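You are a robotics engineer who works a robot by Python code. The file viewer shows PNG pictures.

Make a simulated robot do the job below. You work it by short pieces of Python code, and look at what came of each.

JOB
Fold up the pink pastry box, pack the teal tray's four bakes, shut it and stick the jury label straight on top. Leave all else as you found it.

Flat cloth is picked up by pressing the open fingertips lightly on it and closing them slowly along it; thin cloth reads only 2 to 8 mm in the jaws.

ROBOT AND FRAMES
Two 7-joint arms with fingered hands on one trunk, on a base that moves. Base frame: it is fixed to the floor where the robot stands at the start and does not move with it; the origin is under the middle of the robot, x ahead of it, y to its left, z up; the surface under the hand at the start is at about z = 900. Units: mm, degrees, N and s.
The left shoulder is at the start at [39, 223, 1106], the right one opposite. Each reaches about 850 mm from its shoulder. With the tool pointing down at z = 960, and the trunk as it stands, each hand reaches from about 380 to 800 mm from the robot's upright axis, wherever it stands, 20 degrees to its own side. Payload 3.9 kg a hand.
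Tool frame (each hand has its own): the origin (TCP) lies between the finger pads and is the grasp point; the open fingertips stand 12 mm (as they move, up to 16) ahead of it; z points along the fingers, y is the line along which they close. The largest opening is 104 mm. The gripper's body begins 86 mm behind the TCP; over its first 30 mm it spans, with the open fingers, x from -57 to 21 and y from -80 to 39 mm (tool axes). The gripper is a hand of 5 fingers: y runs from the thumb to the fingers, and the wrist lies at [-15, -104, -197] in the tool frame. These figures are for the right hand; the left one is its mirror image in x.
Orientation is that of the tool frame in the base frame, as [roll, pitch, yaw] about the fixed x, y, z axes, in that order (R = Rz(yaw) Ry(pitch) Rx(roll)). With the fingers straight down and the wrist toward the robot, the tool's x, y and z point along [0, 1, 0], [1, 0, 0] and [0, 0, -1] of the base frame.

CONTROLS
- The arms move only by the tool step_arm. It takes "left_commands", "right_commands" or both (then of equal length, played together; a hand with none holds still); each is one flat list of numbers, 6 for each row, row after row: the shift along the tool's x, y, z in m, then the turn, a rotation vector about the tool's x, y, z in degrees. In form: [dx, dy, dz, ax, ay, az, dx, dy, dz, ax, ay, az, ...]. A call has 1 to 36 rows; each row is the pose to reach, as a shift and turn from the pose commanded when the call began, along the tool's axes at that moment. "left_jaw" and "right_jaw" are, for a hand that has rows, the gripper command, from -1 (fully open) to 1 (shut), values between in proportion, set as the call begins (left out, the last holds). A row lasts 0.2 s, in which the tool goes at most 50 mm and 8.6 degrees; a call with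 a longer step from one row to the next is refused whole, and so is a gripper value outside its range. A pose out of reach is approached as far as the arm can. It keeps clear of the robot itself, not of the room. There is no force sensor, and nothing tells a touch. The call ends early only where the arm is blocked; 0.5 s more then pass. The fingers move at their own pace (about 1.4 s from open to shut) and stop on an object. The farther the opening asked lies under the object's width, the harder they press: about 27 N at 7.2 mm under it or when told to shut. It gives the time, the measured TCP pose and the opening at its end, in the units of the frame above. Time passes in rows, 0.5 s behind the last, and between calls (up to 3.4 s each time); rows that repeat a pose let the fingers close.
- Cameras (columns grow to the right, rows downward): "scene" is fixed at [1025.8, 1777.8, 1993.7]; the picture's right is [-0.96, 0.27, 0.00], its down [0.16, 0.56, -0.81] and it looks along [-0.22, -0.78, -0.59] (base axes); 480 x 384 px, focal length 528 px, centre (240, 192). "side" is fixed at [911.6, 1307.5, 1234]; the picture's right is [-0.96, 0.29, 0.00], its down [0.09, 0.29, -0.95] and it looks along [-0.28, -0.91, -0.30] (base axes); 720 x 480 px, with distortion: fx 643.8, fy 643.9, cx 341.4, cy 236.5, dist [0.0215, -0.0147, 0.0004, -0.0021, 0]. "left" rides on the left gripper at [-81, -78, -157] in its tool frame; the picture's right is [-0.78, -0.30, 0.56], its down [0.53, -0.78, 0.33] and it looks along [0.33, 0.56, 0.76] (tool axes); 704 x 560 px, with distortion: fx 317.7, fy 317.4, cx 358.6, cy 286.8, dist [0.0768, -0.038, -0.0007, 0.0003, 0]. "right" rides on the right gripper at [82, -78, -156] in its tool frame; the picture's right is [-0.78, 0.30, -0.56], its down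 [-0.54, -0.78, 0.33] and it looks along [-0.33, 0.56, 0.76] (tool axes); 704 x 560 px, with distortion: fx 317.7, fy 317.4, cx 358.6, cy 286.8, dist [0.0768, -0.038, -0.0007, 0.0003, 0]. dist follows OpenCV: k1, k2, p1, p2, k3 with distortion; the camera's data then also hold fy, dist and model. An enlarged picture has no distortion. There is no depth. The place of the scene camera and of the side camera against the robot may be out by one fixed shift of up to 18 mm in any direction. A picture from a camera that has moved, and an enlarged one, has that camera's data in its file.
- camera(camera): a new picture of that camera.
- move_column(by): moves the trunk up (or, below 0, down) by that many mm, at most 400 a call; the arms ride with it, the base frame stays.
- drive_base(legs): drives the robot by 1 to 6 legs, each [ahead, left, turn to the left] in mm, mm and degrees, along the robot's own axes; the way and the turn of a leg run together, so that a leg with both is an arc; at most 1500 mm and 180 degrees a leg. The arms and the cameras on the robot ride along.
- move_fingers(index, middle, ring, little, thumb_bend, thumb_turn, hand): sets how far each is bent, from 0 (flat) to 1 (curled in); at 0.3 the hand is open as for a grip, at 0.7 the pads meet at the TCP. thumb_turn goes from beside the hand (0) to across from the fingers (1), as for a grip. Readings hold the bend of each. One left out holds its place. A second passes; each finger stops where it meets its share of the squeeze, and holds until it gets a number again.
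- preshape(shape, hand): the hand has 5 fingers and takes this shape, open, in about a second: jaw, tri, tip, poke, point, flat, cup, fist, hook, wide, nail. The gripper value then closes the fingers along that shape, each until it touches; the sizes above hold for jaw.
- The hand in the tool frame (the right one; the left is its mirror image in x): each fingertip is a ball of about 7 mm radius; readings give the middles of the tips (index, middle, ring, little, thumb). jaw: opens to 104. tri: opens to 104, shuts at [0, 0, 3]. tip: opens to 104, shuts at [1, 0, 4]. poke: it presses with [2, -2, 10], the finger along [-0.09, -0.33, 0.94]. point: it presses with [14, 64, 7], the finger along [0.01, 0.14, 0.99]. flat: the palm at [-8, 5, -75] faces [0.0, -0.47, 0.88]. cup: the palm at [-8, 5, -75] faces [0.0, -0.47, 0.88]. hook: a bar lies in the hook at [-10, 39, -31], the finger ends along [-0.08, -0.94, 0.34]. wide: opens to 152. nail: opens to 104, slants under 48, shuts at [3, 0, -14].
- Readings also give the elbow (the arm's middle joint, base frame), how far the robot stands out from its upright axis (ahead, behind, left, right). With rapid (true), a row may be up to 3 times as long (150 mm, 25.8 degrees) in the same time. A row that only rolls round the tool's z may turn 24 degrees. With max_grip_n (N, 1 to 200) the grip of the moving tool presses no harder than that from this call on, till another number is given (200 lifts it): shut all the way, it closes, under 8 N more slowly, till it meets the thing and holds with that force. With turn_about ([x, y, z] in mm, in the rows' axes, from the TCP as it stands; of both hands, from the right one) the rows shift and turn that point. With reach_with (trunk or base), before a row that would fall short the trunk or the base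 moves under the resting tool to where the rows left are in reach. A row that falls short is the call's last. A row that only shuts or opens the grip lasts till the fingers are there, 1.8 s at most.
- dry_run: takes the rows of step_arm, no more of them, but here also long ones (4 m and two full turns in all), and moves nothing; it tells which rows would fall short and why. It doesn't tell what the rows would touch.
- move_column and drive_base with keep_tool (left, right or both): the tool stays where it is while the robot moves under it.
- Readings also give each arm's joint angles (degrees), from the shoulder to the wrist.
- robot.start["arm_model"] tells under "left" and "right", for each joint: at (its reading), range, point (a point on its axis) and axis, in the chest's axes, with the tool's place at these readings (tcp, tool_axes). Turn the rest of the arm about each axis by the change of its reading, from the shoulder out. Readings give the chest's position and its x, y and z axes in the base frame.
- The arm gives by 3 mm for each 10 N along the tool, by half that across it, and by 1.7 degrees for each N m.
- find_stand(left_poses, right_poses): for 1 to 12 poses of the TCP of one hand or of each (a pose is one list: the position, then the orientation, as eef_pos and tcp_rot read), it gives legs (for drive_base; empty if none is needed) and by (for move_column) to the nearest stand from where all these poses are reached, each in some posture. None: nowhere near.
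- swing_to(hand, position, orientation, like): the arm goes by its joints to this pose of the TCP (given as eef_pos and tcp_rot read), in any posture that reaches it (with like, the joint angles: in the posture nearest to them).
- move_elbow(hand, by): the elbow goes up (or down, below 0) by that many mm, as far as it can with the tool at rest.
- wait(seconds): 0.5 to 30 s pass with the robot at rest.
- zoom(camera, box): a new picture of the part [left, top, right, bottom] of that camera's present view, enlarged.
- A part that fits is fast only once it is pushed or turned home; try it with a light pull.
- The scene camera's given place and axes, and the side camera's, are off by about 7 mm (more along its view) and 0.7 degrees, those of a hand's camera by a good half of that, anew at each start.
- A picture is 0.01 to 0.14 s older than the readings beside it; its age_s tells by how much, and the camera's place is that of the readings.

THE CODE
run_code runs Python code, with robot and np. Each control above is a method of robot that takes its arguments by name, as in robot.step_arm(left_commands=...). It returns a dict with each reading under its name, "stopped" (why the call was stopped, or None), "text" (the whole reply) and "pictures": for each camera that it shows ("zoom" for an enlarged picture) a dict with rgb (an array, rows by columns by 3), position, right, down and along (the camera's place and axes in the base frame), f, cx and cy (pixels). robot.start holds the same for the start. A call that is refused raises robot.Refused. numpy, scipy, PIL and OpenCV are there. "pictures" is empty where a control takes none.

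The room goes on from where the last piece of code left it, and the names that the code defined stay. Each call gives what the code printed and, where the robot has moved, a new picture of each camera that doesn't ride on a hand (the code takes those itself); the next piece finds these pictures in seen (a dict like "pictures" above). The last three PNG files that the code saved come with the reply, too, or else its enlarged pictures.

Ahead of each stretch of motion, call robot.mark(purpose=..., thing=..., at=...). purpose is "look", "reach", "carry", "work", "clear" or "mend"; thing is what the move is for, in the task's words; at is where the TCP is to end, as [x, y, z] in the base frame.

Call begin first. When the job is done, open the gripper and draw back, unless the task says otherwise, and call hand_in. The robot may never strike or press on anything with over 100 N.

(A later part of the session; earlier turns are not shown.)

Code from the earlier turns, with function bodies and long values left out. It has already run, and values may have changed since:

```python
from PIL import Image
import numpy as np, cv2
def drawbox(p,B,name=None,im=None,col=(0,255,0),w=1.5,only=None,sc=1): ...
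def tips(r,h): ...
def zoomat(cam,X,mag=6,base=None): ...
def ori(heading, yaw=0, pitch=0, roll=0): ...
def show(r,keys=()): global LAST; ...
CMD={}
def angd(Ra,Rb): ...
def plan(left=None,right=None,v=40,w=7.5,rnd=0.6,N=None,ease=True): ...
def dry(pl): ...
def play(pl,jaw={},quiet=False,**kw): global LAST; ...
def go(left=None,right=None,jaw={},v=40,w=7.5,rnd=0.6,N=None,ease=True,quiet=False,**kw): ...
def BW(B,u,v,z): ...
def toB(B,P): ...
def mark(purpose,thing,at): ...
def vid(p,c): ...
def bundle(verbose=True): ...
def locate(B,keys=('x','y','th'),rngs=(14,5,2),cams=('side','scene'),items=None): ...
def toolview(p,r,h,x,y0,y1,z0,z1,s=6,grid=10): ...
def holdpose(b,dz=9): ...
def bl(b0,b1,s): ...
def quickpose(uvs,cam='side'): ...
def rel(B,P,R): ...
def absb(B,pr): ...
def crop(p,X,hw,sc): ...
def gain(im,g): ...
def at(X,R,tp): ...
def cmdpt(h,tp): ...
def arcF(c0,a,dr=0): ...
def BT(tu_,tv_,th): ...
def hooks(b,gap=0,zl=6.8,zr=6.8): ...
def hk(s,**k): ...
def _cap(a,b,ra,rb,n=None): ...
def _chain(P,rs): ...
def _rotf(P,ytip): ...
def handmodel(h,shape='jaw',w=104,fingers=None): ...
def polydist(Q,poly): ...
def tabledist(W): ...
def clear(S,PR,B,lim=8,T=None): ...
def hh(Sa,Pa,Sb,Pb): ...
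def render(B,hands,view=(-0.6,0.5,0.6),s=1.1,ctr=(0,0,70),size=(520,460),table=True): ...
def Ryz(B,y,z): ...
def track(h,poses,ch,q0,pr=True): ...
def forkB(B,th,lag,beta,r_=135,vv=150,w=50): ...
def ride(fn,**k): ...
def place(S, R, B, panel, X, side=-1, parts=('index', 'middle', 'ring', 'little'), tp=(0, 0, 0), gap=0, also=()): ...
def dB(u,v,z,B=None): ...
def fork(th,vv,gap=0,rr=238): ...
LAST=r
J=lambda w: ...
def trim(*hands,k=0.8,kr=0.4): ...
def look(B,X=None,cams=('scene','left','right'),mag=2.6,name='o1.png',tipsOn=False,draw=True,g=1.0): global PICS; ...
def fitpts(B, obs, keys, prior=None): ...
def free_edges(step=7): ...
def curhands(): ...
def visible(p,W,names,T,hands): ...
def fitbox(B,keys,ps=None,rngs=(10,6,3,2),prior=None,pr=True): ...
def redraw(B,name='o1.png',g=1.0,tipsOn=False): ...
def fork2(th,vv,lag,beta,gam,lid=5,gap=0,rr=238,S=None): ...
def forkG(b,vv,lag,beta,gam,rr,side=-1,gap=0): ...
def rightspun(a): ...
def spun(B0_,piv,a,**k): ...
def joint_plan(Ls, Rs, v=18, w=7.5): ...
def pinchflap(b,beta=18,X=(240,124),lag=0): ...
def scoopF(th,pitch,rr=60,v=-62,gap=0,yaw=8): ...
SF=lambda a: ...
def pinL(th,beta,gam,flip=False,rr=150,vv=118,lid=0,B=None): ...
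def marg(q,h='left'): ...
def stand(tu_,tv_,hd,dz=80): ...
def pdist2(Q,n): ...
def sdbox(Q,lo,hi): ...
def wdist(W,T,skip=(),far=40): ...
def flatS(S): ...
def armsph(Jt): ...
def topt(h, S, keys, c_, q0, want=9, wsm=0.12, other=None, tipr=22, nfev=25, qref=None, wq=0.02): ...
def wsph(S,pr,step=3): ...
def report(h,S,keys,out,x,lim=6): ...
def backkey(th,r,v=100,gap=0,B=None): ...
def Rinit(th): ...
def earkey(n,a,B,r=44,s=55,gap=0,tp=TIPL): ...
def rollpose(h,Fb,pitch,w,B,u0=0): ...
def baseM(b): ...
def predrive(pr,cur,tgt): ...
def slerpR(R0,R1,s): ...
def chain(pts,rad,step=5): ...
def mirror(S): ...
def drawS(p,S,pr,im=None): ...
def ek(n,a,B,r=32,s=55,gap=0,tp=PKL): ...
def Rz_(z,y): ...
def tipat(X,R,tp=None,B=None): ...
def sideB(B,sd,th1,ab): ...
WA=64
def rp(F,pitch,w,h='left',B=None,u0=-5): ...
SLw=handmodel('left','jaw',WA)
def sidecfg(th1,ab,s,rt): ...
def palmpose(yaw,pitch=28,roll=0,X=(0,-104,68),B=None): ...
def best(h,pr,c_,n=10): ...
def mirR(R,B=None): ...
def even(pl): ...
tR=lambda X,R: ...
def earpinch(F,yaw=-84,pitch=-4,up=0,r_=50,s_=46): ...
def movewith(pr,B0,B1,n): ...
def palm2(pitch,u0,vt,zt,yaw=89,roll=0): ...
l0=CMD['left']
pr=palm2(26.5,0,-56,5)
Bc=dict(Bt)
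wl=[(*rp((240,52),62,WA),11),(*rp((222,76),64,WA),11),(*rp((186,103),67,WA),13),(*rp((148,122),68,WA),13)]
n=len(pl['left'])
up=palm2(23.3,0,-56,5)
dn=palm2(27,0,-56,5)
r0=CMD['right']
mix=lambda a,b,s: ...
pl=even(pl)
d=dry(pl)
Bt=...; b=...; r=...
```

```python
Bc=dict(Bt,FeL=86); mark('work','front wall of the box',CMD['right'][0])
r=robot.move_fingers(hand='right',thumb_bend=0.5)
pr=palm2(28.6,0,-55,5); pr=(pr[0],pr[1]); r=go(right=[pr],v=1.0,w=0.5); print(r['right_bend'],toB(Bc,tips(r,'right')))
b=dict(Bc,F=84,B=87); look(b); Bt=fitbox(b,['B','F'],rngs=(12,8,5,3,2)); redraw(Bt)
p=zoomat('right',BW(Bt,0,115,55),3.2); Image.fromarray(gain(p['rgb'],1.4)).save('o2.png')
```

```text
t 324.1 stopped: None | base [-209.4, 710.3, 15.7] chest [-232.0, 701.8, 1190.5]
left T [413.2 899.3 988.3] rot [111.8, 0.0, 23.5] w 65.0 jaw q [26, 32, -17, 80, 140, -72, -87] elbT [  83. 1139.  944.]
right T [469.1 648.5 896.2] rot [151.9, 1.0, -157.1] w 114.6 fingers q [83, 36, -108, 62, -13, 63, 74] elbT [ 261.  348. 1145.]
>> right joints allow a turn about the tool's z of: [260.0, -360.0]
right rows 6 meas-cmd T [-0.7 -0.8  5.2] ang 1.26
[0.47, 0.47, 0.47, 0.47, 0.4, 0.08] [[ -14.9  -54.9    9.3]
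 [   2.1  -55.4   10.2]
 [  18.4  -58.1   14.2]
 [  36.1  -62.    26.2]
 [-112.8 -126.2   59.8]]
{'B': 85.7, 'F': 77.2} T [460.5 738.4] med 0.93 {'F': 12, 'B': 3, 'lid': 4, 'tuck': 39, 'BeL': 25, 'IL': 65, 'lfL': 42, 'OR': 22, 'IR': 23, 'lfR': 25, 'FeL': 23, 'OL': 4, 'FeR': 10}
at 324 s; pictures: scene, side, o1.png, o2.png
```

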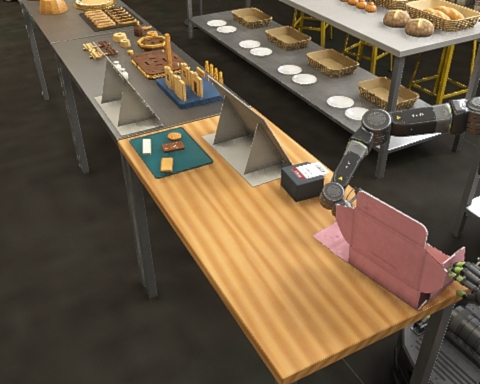

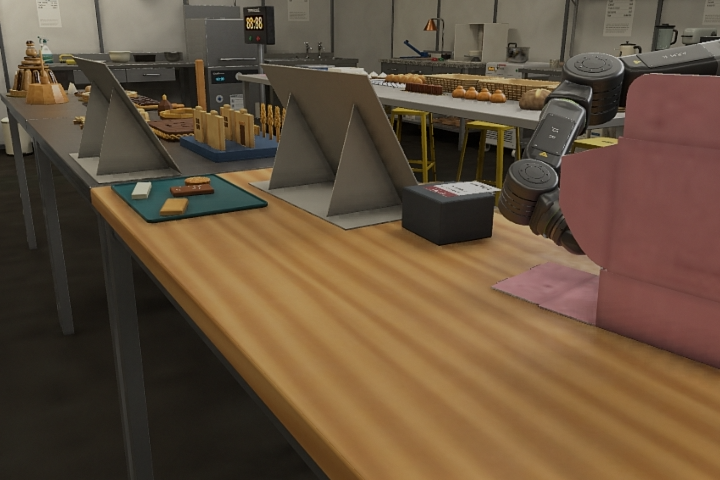

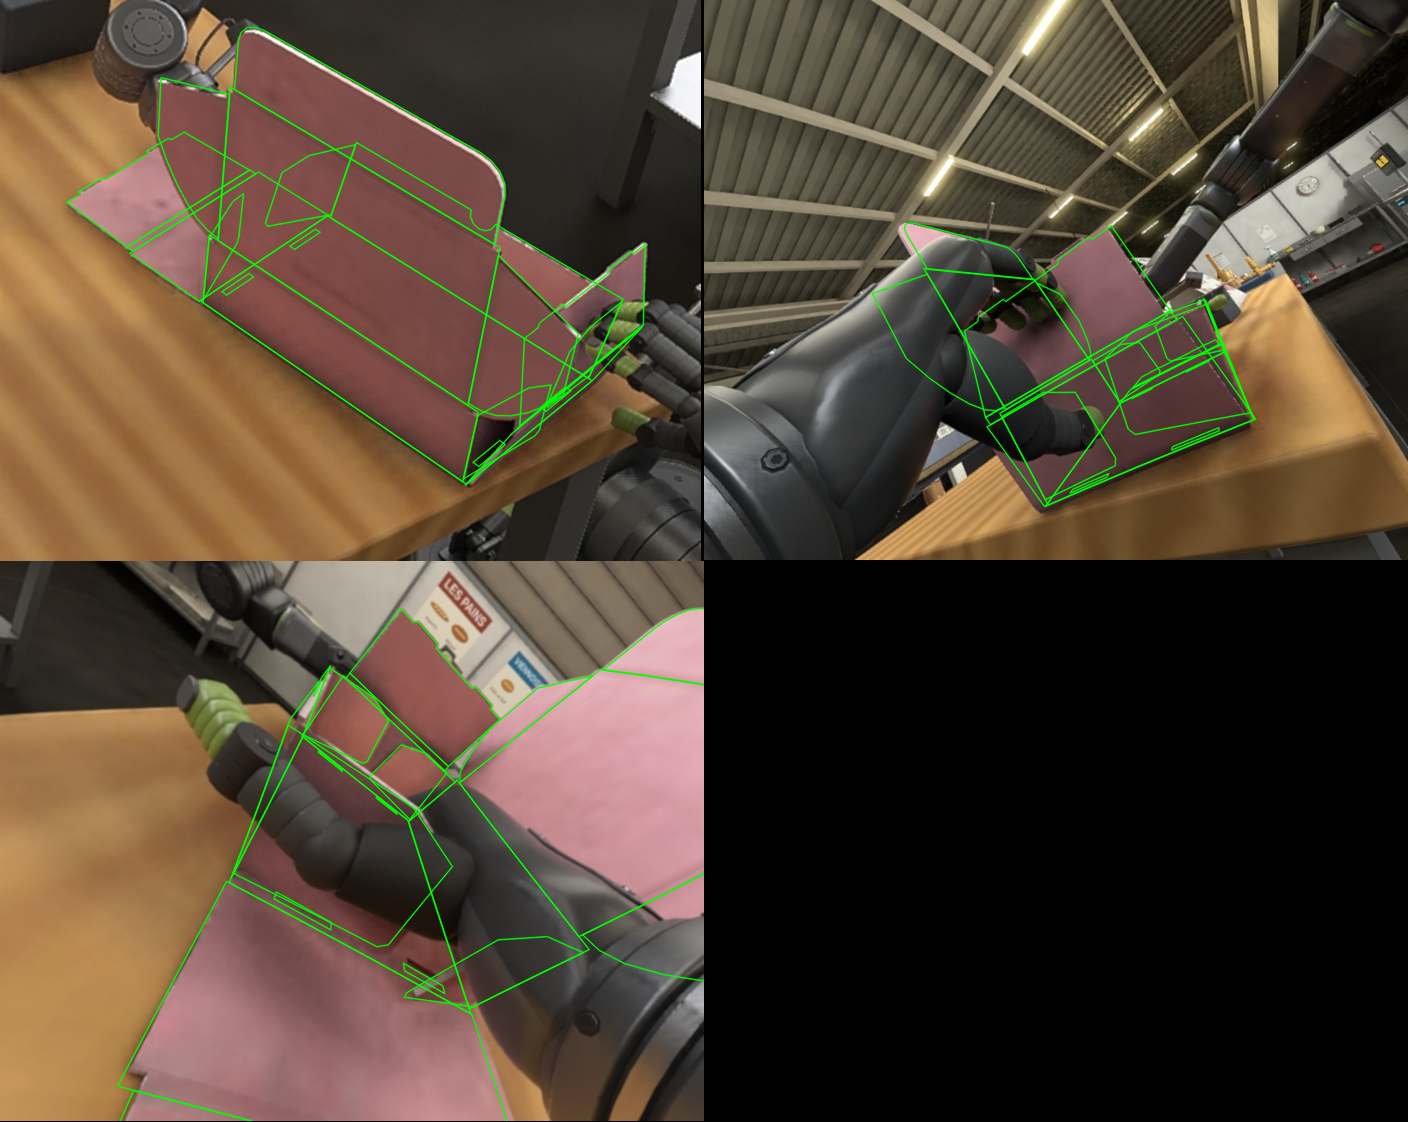

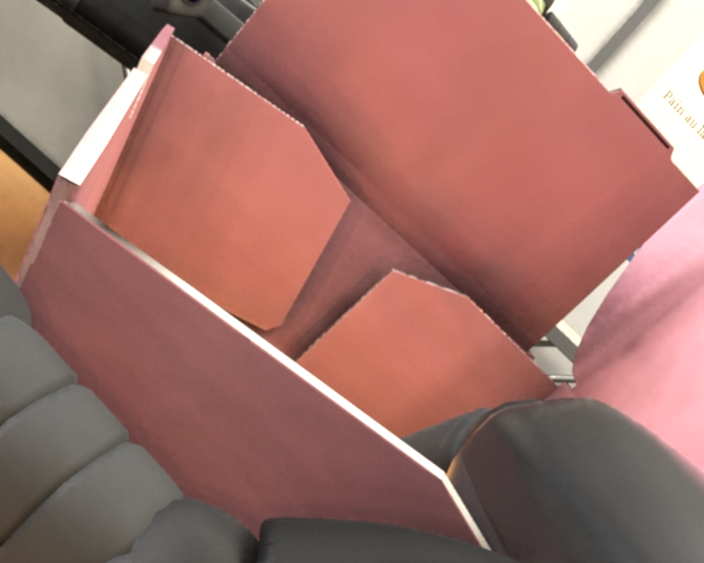

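```python
r=robot.move_fingers(hand='right',thumb_bend=0.74); print(r['right_bend'],toB(Bc,tips(r,'right'))[4])
r=robot.wait(seconds=0.7); show(r); print(r['right_bend'],toB(Bc,tips(r,'right'))[4])
look(dict(Bt,F=82)); Bt=fitbox(dict(Bt,F=82),['B','F'],rngs=(12,8,5,3,2)); redraw(Bt)
```

```text
[0.47, 0.47, 0.47, 0.47, 0.34, 0.09] [-106.6 -110.9   60.6]
t 326.3 stopped: None | base [-209.4, 710.2, 15.7] chest [-231.4, 700.9, 1191.6]
left T [413.6 899.  988.1] rot [111.8, -0.1, 23.8] w 63.2 jaw q [26, 32, -17, 80, 140, -72, -87] elbT [  86. 1140.  946.]
right T [469.9 647.1 895.5] rot [151.0, 0.4, -156.9] w 103.6 fingers q [82, 36, -107, 61, -12, 64, 74] elbT [ 261.  354. 1140.]
[0.47, 0.48, 0.47, 0.47, 0.33, 0.06] [-106.3 -111.3   62. ]
{'B': 86.8, 'F': 85.5} T [460.5 738.4] med 1.22 {'F': 11, 'B': 2, 'lid': 3, 'tuck': 50, 'FeL': 9, 'BeL': 13, 'IL': 26, 'lfL': 30, 'OR': 6, 'IR': 9, 'lfR': 18, 'OL': 2, 'FeR': 4}
at 326 s; pictures: scene, side, o1.png
```

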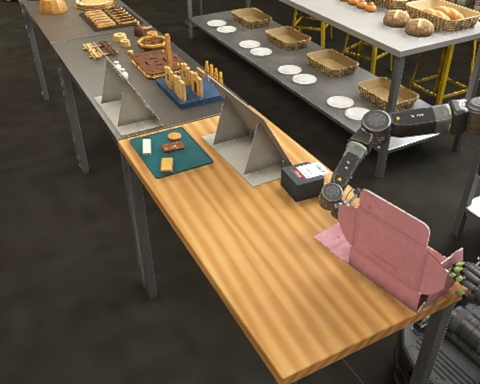

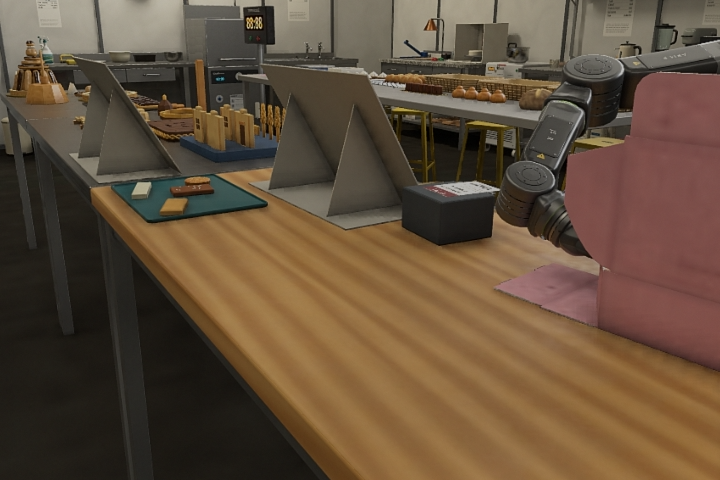

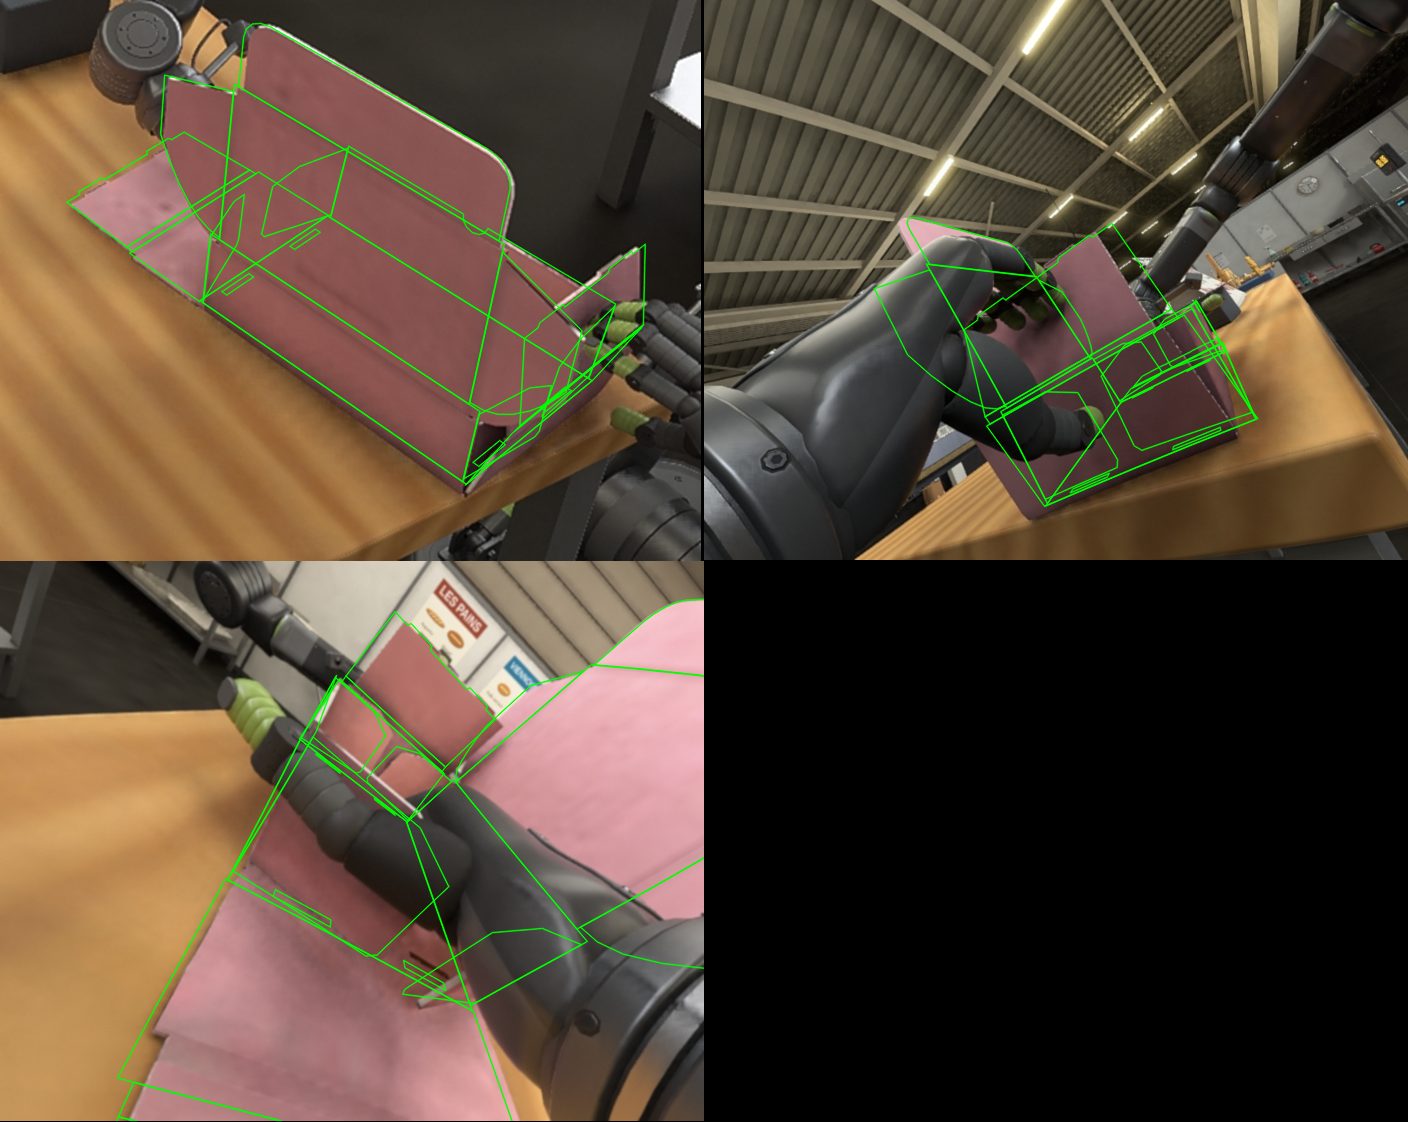

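```python
g=dict(Bt); c=BW(Bt,3,7,0); g.update(x=c[0],y=c[1],th=Bt['th']-2.2,F=80,B=88,OL=76,IL=28,FeR=85)
Bt=fitbox(g,['x','y','th','B','F','OL','IL','FeR'],rngs=(14,10,6,3,2)); redraw(Bt)
p=zoomat('right',BW(Bt,0,115,55),3.2); drawbox(p,Bt,'o2.png',im=np.ascontiguousarray(gain(p['rgb'],1.3)),w=0); print(toB(Bt,tips(LAST,'right')),toB(Bt,tips(LAST,'left')))
```

```text
{'x': 287.0, 'y': 833.7, 'th': 23.2, 'B': 88.3, 'F': 78.0, 'OL': 77.5, 'IL': 28.0, 'FeR': 66.8} T [467.2 747.7] med 0.54 {'F': 9, 'B': 1, 'lid': 4, 'tuck': 56, 'BeL': 20, 'OL': 28, 'IL': 71, 'lfL': 39, 'OR': 20, 'IR': 22, 'lfR': 25, 'FeL': 18, 'FeR': 14}
[[ -21.6  -64.9   10. ]
 [  -3.9  -65.9    9.7]
 [  12.1  -67.4   13.8]
 [  30.   -71.    25.5]
 [-112.  -121.7   62. ]] [[-32.2 140.2 123.2]
 [-14.6 140.3 122.1]
 [  1.8 143.9 125.6]
 [ 16.2 154.6 130.9]
 [-26.4 170.2  49.5]]
at 326 s; pictures: o1.png, o2.png
```

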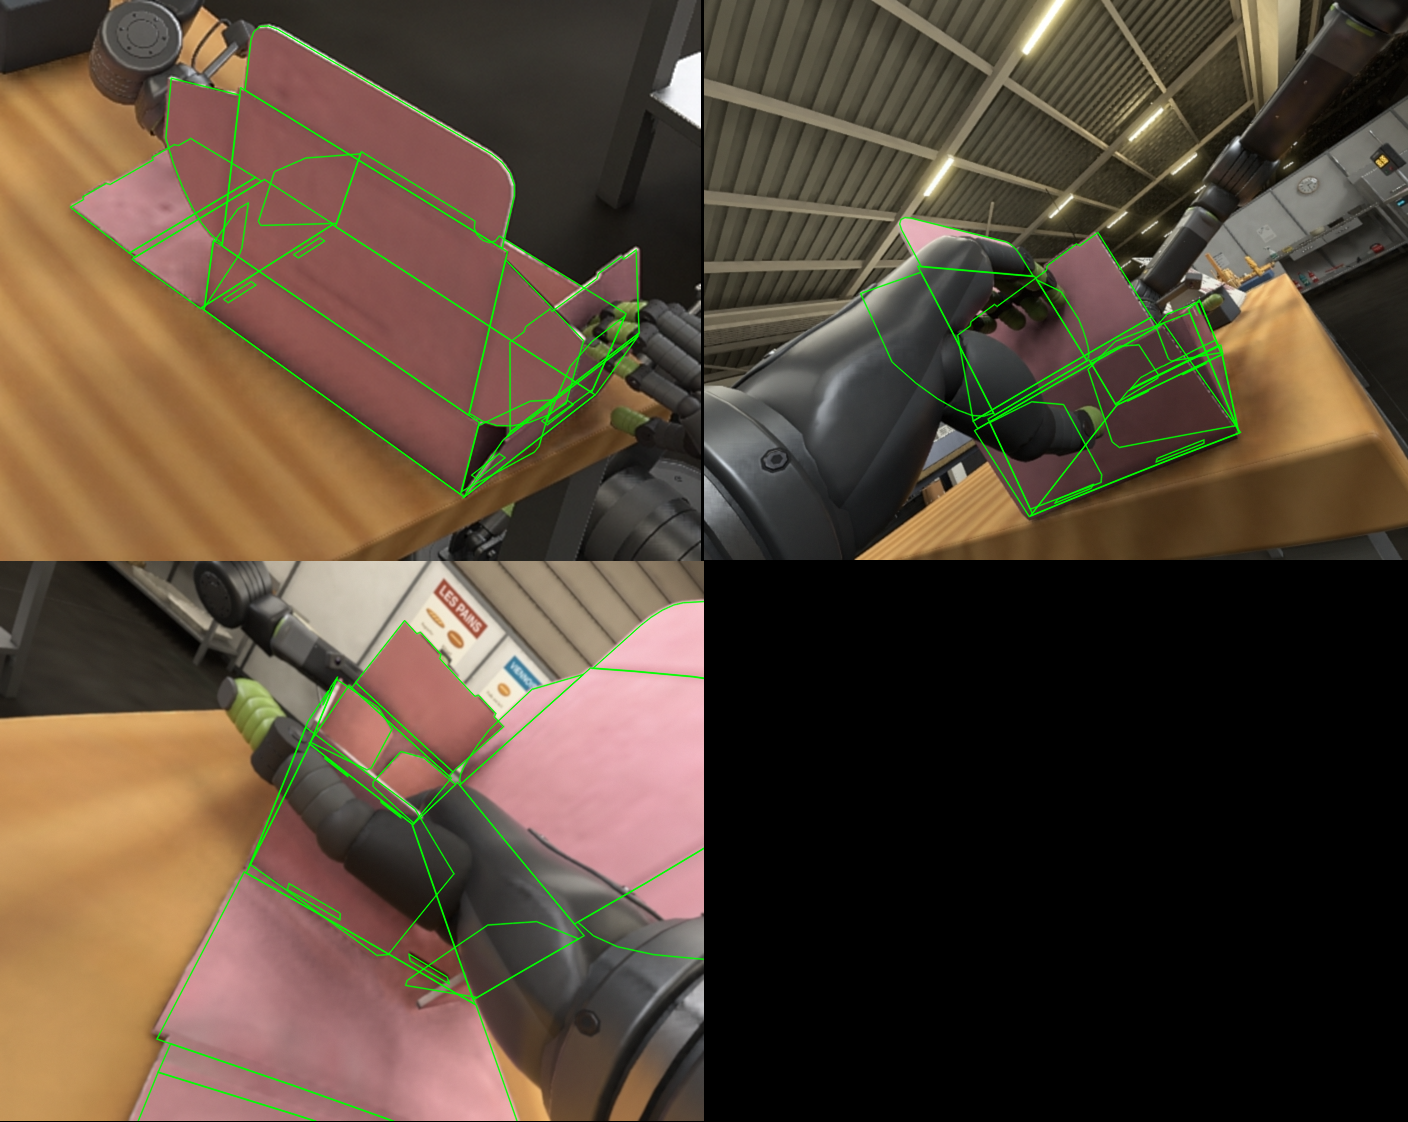

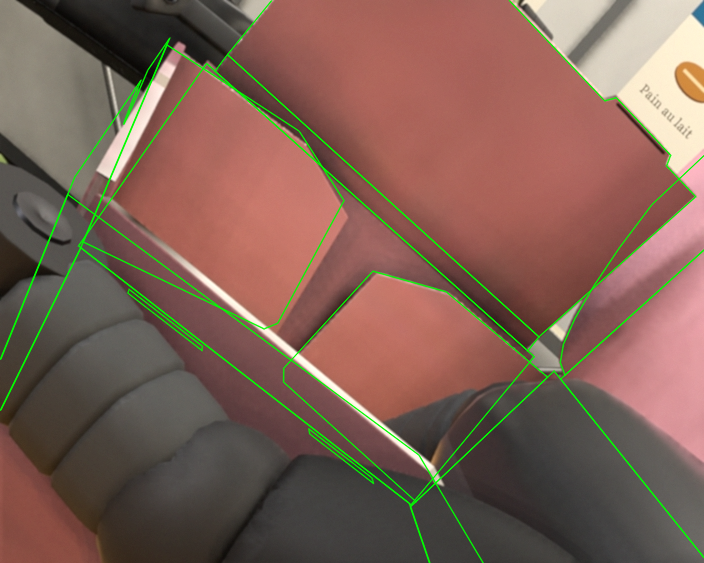

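```python
Bc=dict(Bt,F=81); trim('left')
ks=[(90,135,48,50),(90,155,49,50),(90,178,50,48)]
pathB=[rp((120,127),66,WA,u0=-11)]+[rp(*sidecfg(*k)[:2],WA,u0=-8) for k in ks]
pl=plan(left=pathB,v=11,w=5,rnd=0.4); d=dry(pl)
mark('work','left side wall of the box',pathB[-1][0]); r=play(pl)
b=dict(Bc,OL=91,TL=45,IL=42,BeL=92,FeL=92); look(b); print(toB(Bc,tips(r,'left')))
Bt=fitbox(b,['x','y','th','B','F','OL','IL'],rngs=(10,6,3,2)); redraw(Bt)
p=zoomat('right',BW(Bt,0,115,55),3.2); Image.fromarray(gain(p['rgb'],1.6)).save('o2.png')
```

```text
DRY every row is in reach
left fingertips at the last pose, as now bent (base frame): [[238.0, 886.0, 988.0], [254.0, 892.0, 988.0], [269.0, 900.0, 992.0], [280.0, 910.0, 1002.0], [217.0, 951.0, 948.0]]
t 329.3 stopped: None | base [-209.4, 710.2, 15.7] chest [-231.0, 702.7, 1191.0]
left T [430.8 845.7 972.4] rot [148.9, 0.0, 23.1] w 65.3 jaw q [47, 39, -40, 91, 110, -62, -57] elbT [ 147. 1168. 1015.]
right T [469.3 648.  897.3] rot [150.8, 0.5, -156.4] w 103.2 fingers q [82, 36, -107, 61, -12, 65, 73] elbT [ 261.  354. 1134.]
>> left joints allow a turn about the tool's z of: [130.0, -200.0]
left rows 12 meas-cmd T [ 0.5 -0.   0.4] ang 0.1
[[-24.5  67.7  88.7]
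 [ -7.4  67.8  88.6]
 [  9.1  68.4  93.4]
 [ 23.6  73.7 104. ]
 [-18.9 135.5  48.8]]
{'x': 287.1, 'y': 833.6, 'th': 23.3, 'B': 88.7, 'F': 81.7, 'OL': 88.6, 'IL': 43.3} T [467.3 747.6] med 0.72 {'F': 1, 'B': 2, 'lid': 6, 'tuck': 67, 'BeL': 11, 'OL': 30, 'lfL': 50, 'OR': 22, 'IR': 23, 'lfR': 46, 'FeL': 16, 'IL': 15, 'FeR': 24}
at 329 s; pictures: scene, side, o1.png, o2.png
```

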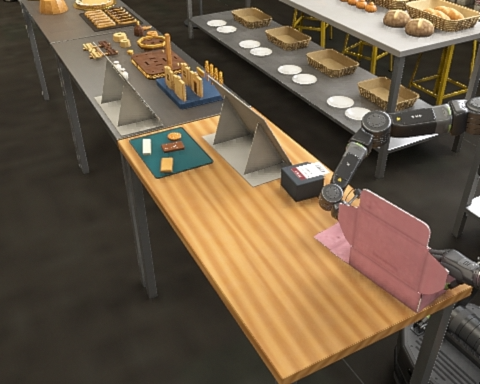

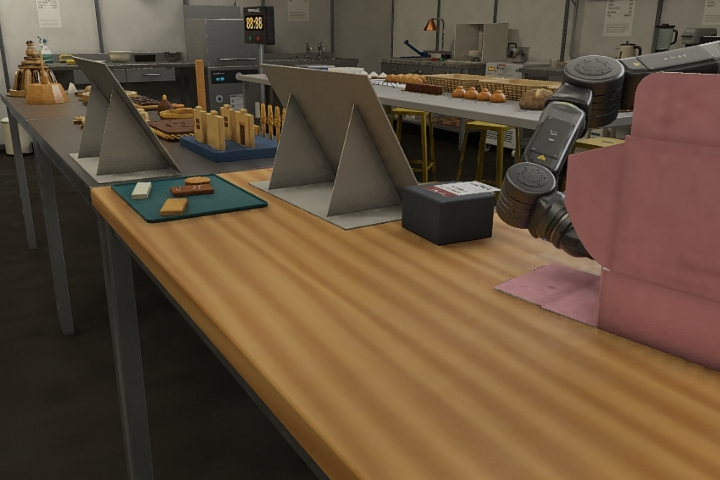

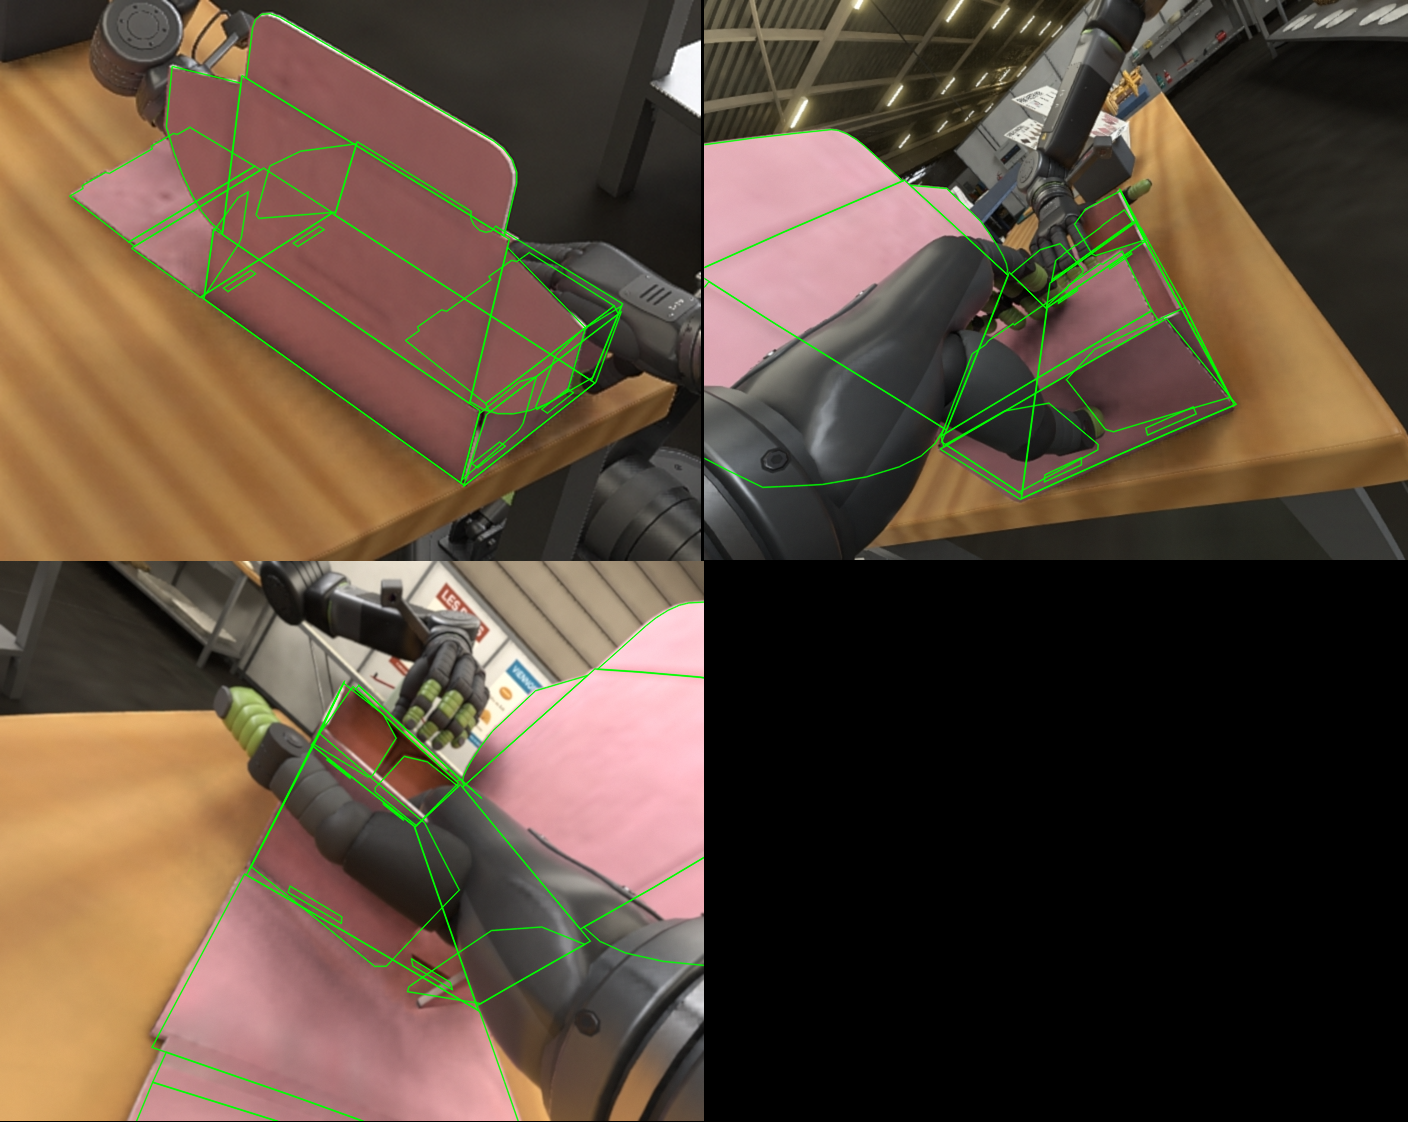

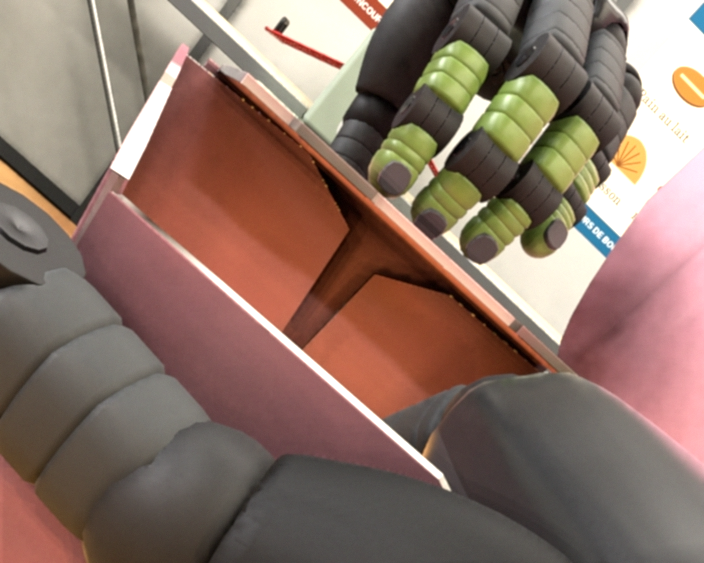

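```python
Bc=dict(Bt)
def rollto(k,h='left',u0=-8,v=9,w=5,dw=0,**kw):
    F,p,w_=sidecfg(*k); pr=rollpose(h,F,p,w_+dw,Bc,u0); return go(**{h:[pr]},jaw={h:J(w_+dw)},v=v,w=w,quiet=True,**kw)
r=rollto((90,207,50,42)); r=rollto((90,236,50,36)); show(r)
b=dict(Bc,OL=90,TL=75,IL=71,F=85); look(b); print(toB(Bc,tips(r,'left')))
Bt=fitbox(b,['x','y','th','B','F','OL','IL'],rngs=(10,6,3,2)); redraw(Bt)
p=zoomat('right',BW(Bt,0,115,45),3.2); Image.fromarray(gain(p['rgb'],1.6)).save('o2.png')
p=zoomat('left',BW(Bt,-55,110,45),2.6); Image.fromarray(gain(p['rgb'],1.4)).save('o3.png')
```

```text
left rows 5 meas-cmd T [1.4 1.8 0.2] ang 0.21
left rows 5 meas-cmd T [ 1.3 -0.7  1. ] ang 0.21
t 332.7 stopped: None | base [-209.4, 710.2, 15.7] chest [-231.1, 702.7, 1191.0]
left T [430.7 848.6 943.1] rot [178.7, -0.2, 23.3] w 38.5 jaw q [62, 35, -56, 92, 88, -74, -36] elbT [ 201. 1148. 1064.]
right T [469.1 648.7 897. ] rot [150.8, 0.5, -156.4] w 103.0 fingers q [82, 36, -107, 61, -12, 65, 73] elbT [ 265.  353. 1136.]
>> left joints allow a turn about the tool's z of: [140.0, -190.0]
[[-23.7  80.7  41.6]
 [ -7.3  79.4  39.6]
 [  9.4  81.3  43.5]
 [ 25.   81.3  55.8]
 [-18.  130.5  40.5]]
{'x': 286.8, 'y': 833.2, 'th': 23.5, 'B': 88.7, 'F': 85.4, 'OL': 88.7, 'IL': 75.4} T [466.9 747.3] med 0.72 {'F': 1, 'B': 3, 'lid': 5, 'tuck': 44, 'BeL': 1, 'OL': 30, 'lfL': 50, 'OR': 22, 'IR': 23, 'lfR': 49, 'FeL': 6, 'FeR': 22, 'BeR': 7, 'base': 6, 'IL': 5}
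at 333 s; pictures: scene, side, o1.png, o2.png, o3.png
```

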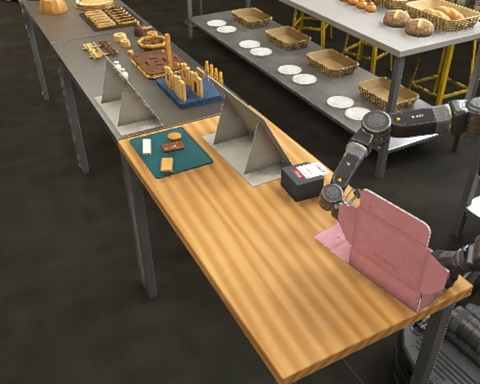

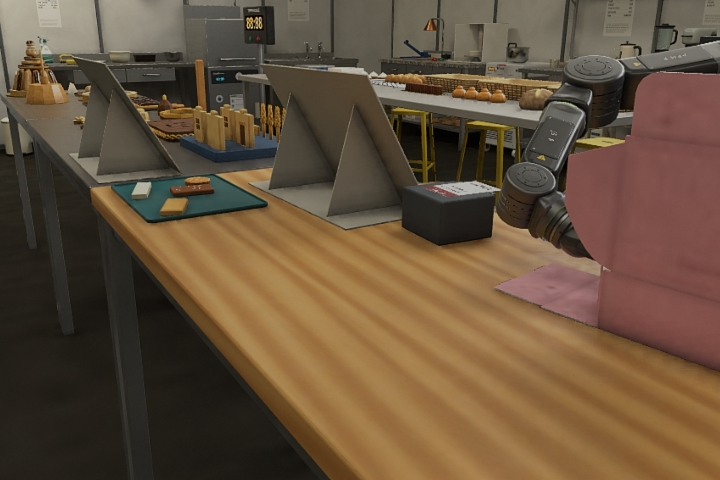

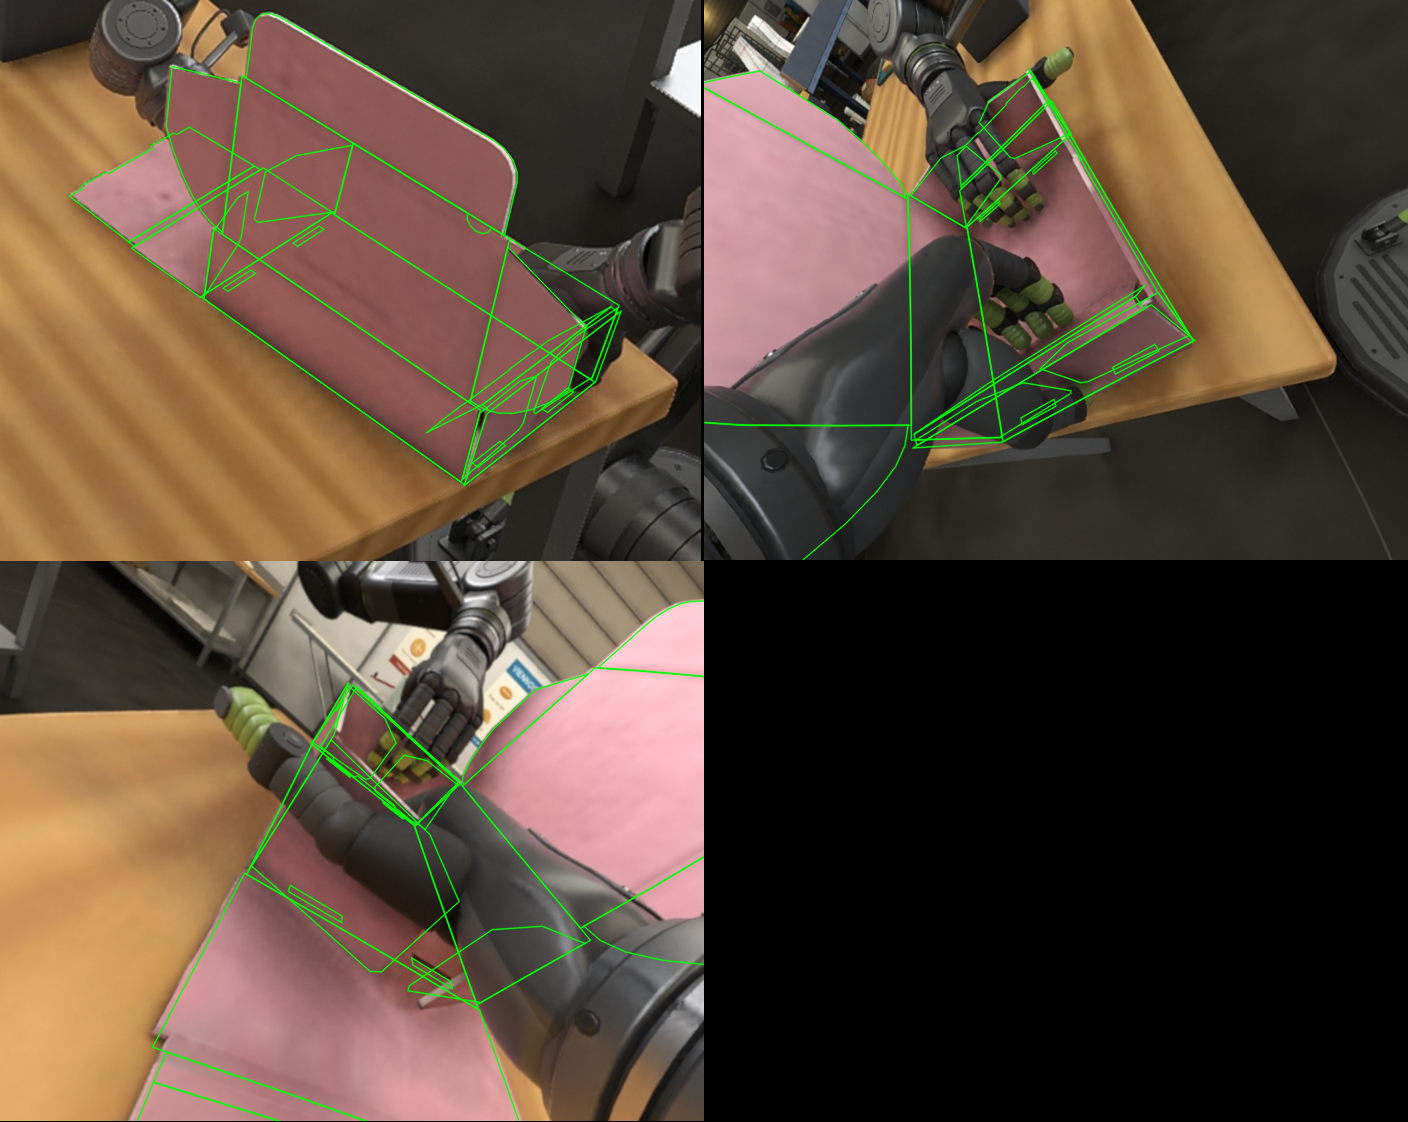

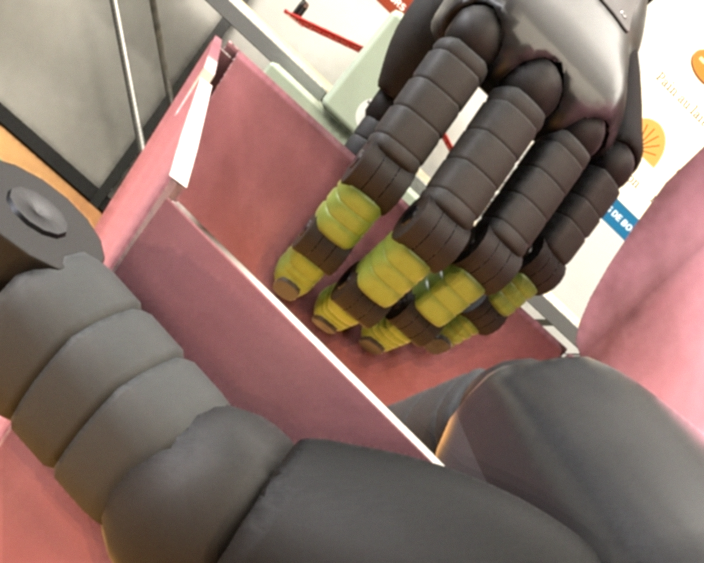

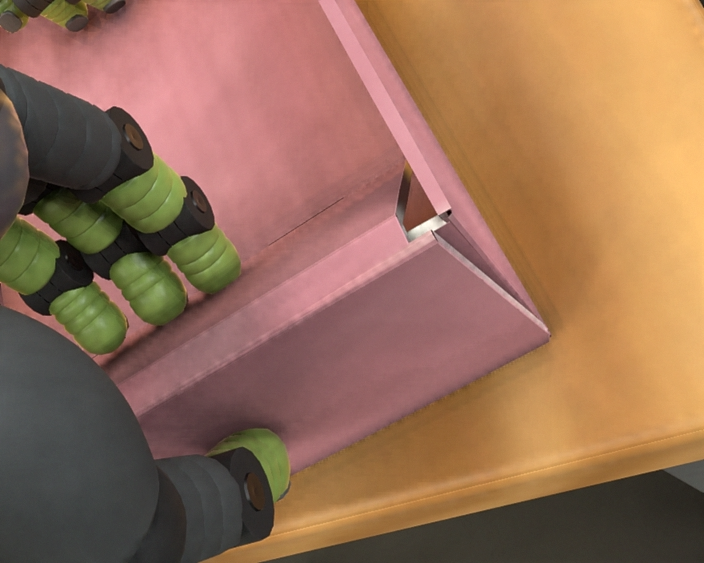

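```python
Bc=dict(Bt); r=rollto((90,254,48,33))
pr=(BW(Bc,-19,119.7,31),ori(Bc['th'],-90,2))
pl=plan(left=[pr],v=3,w=2); r=play(pl,jaw={'left':1})
b=dict(Bc,OL=90,TL=88,IL=90,F=87); look(b); print(toB(Bc,tips(r,'left')))
p=zoomat('right',BW(Bt,0,115,35),3.6); Image.fromarray(gain(p['rgb'],1.6)).save('o2.png')
p=zoomat('left',BW(Bt,-55,115,45),2.6); Image.fromarray(gain(p['rgb'],1.4)).save('o3.png')
```

```text
left rows 2 meas-cmd T [1.5 2.3 2. ] ang 0.23
t 335.8 stopped: None | base [-209.5, 710.3, 15.7] chest [-231.6, 701.9, 1189.9]
left T [428.9 863.8 934.7] rot [178.1, -0.3, 23.5] w 19.8 jaw q [61, 37, -55, 92, 89, -74, -38] elbT [ 191. 1158. 1060.]
right T [468.8 649.3 894.8] rot [151.4, 0.6, -156.6] w 102.3 fingers q [82, 36, -108, 61, -12, 65, 74] elbT [ 262.  353. 1139.]
>> left joints allow a turn about the tool's z of: [140.0, -190.0]
left rows 5 meas-cmd T [2.4 2.2 3.7] ang 0.32
[[-23.  110.   33.6]
 [ -5.1 109.6  34.2]
 [ 11.3 108.4  35.9]
 [ 27.  104.7  47.5]
 [-16.  128.4  35.1]]
at 336 s; pictures: scene, side, o1.png, o2.png, o3.png
```

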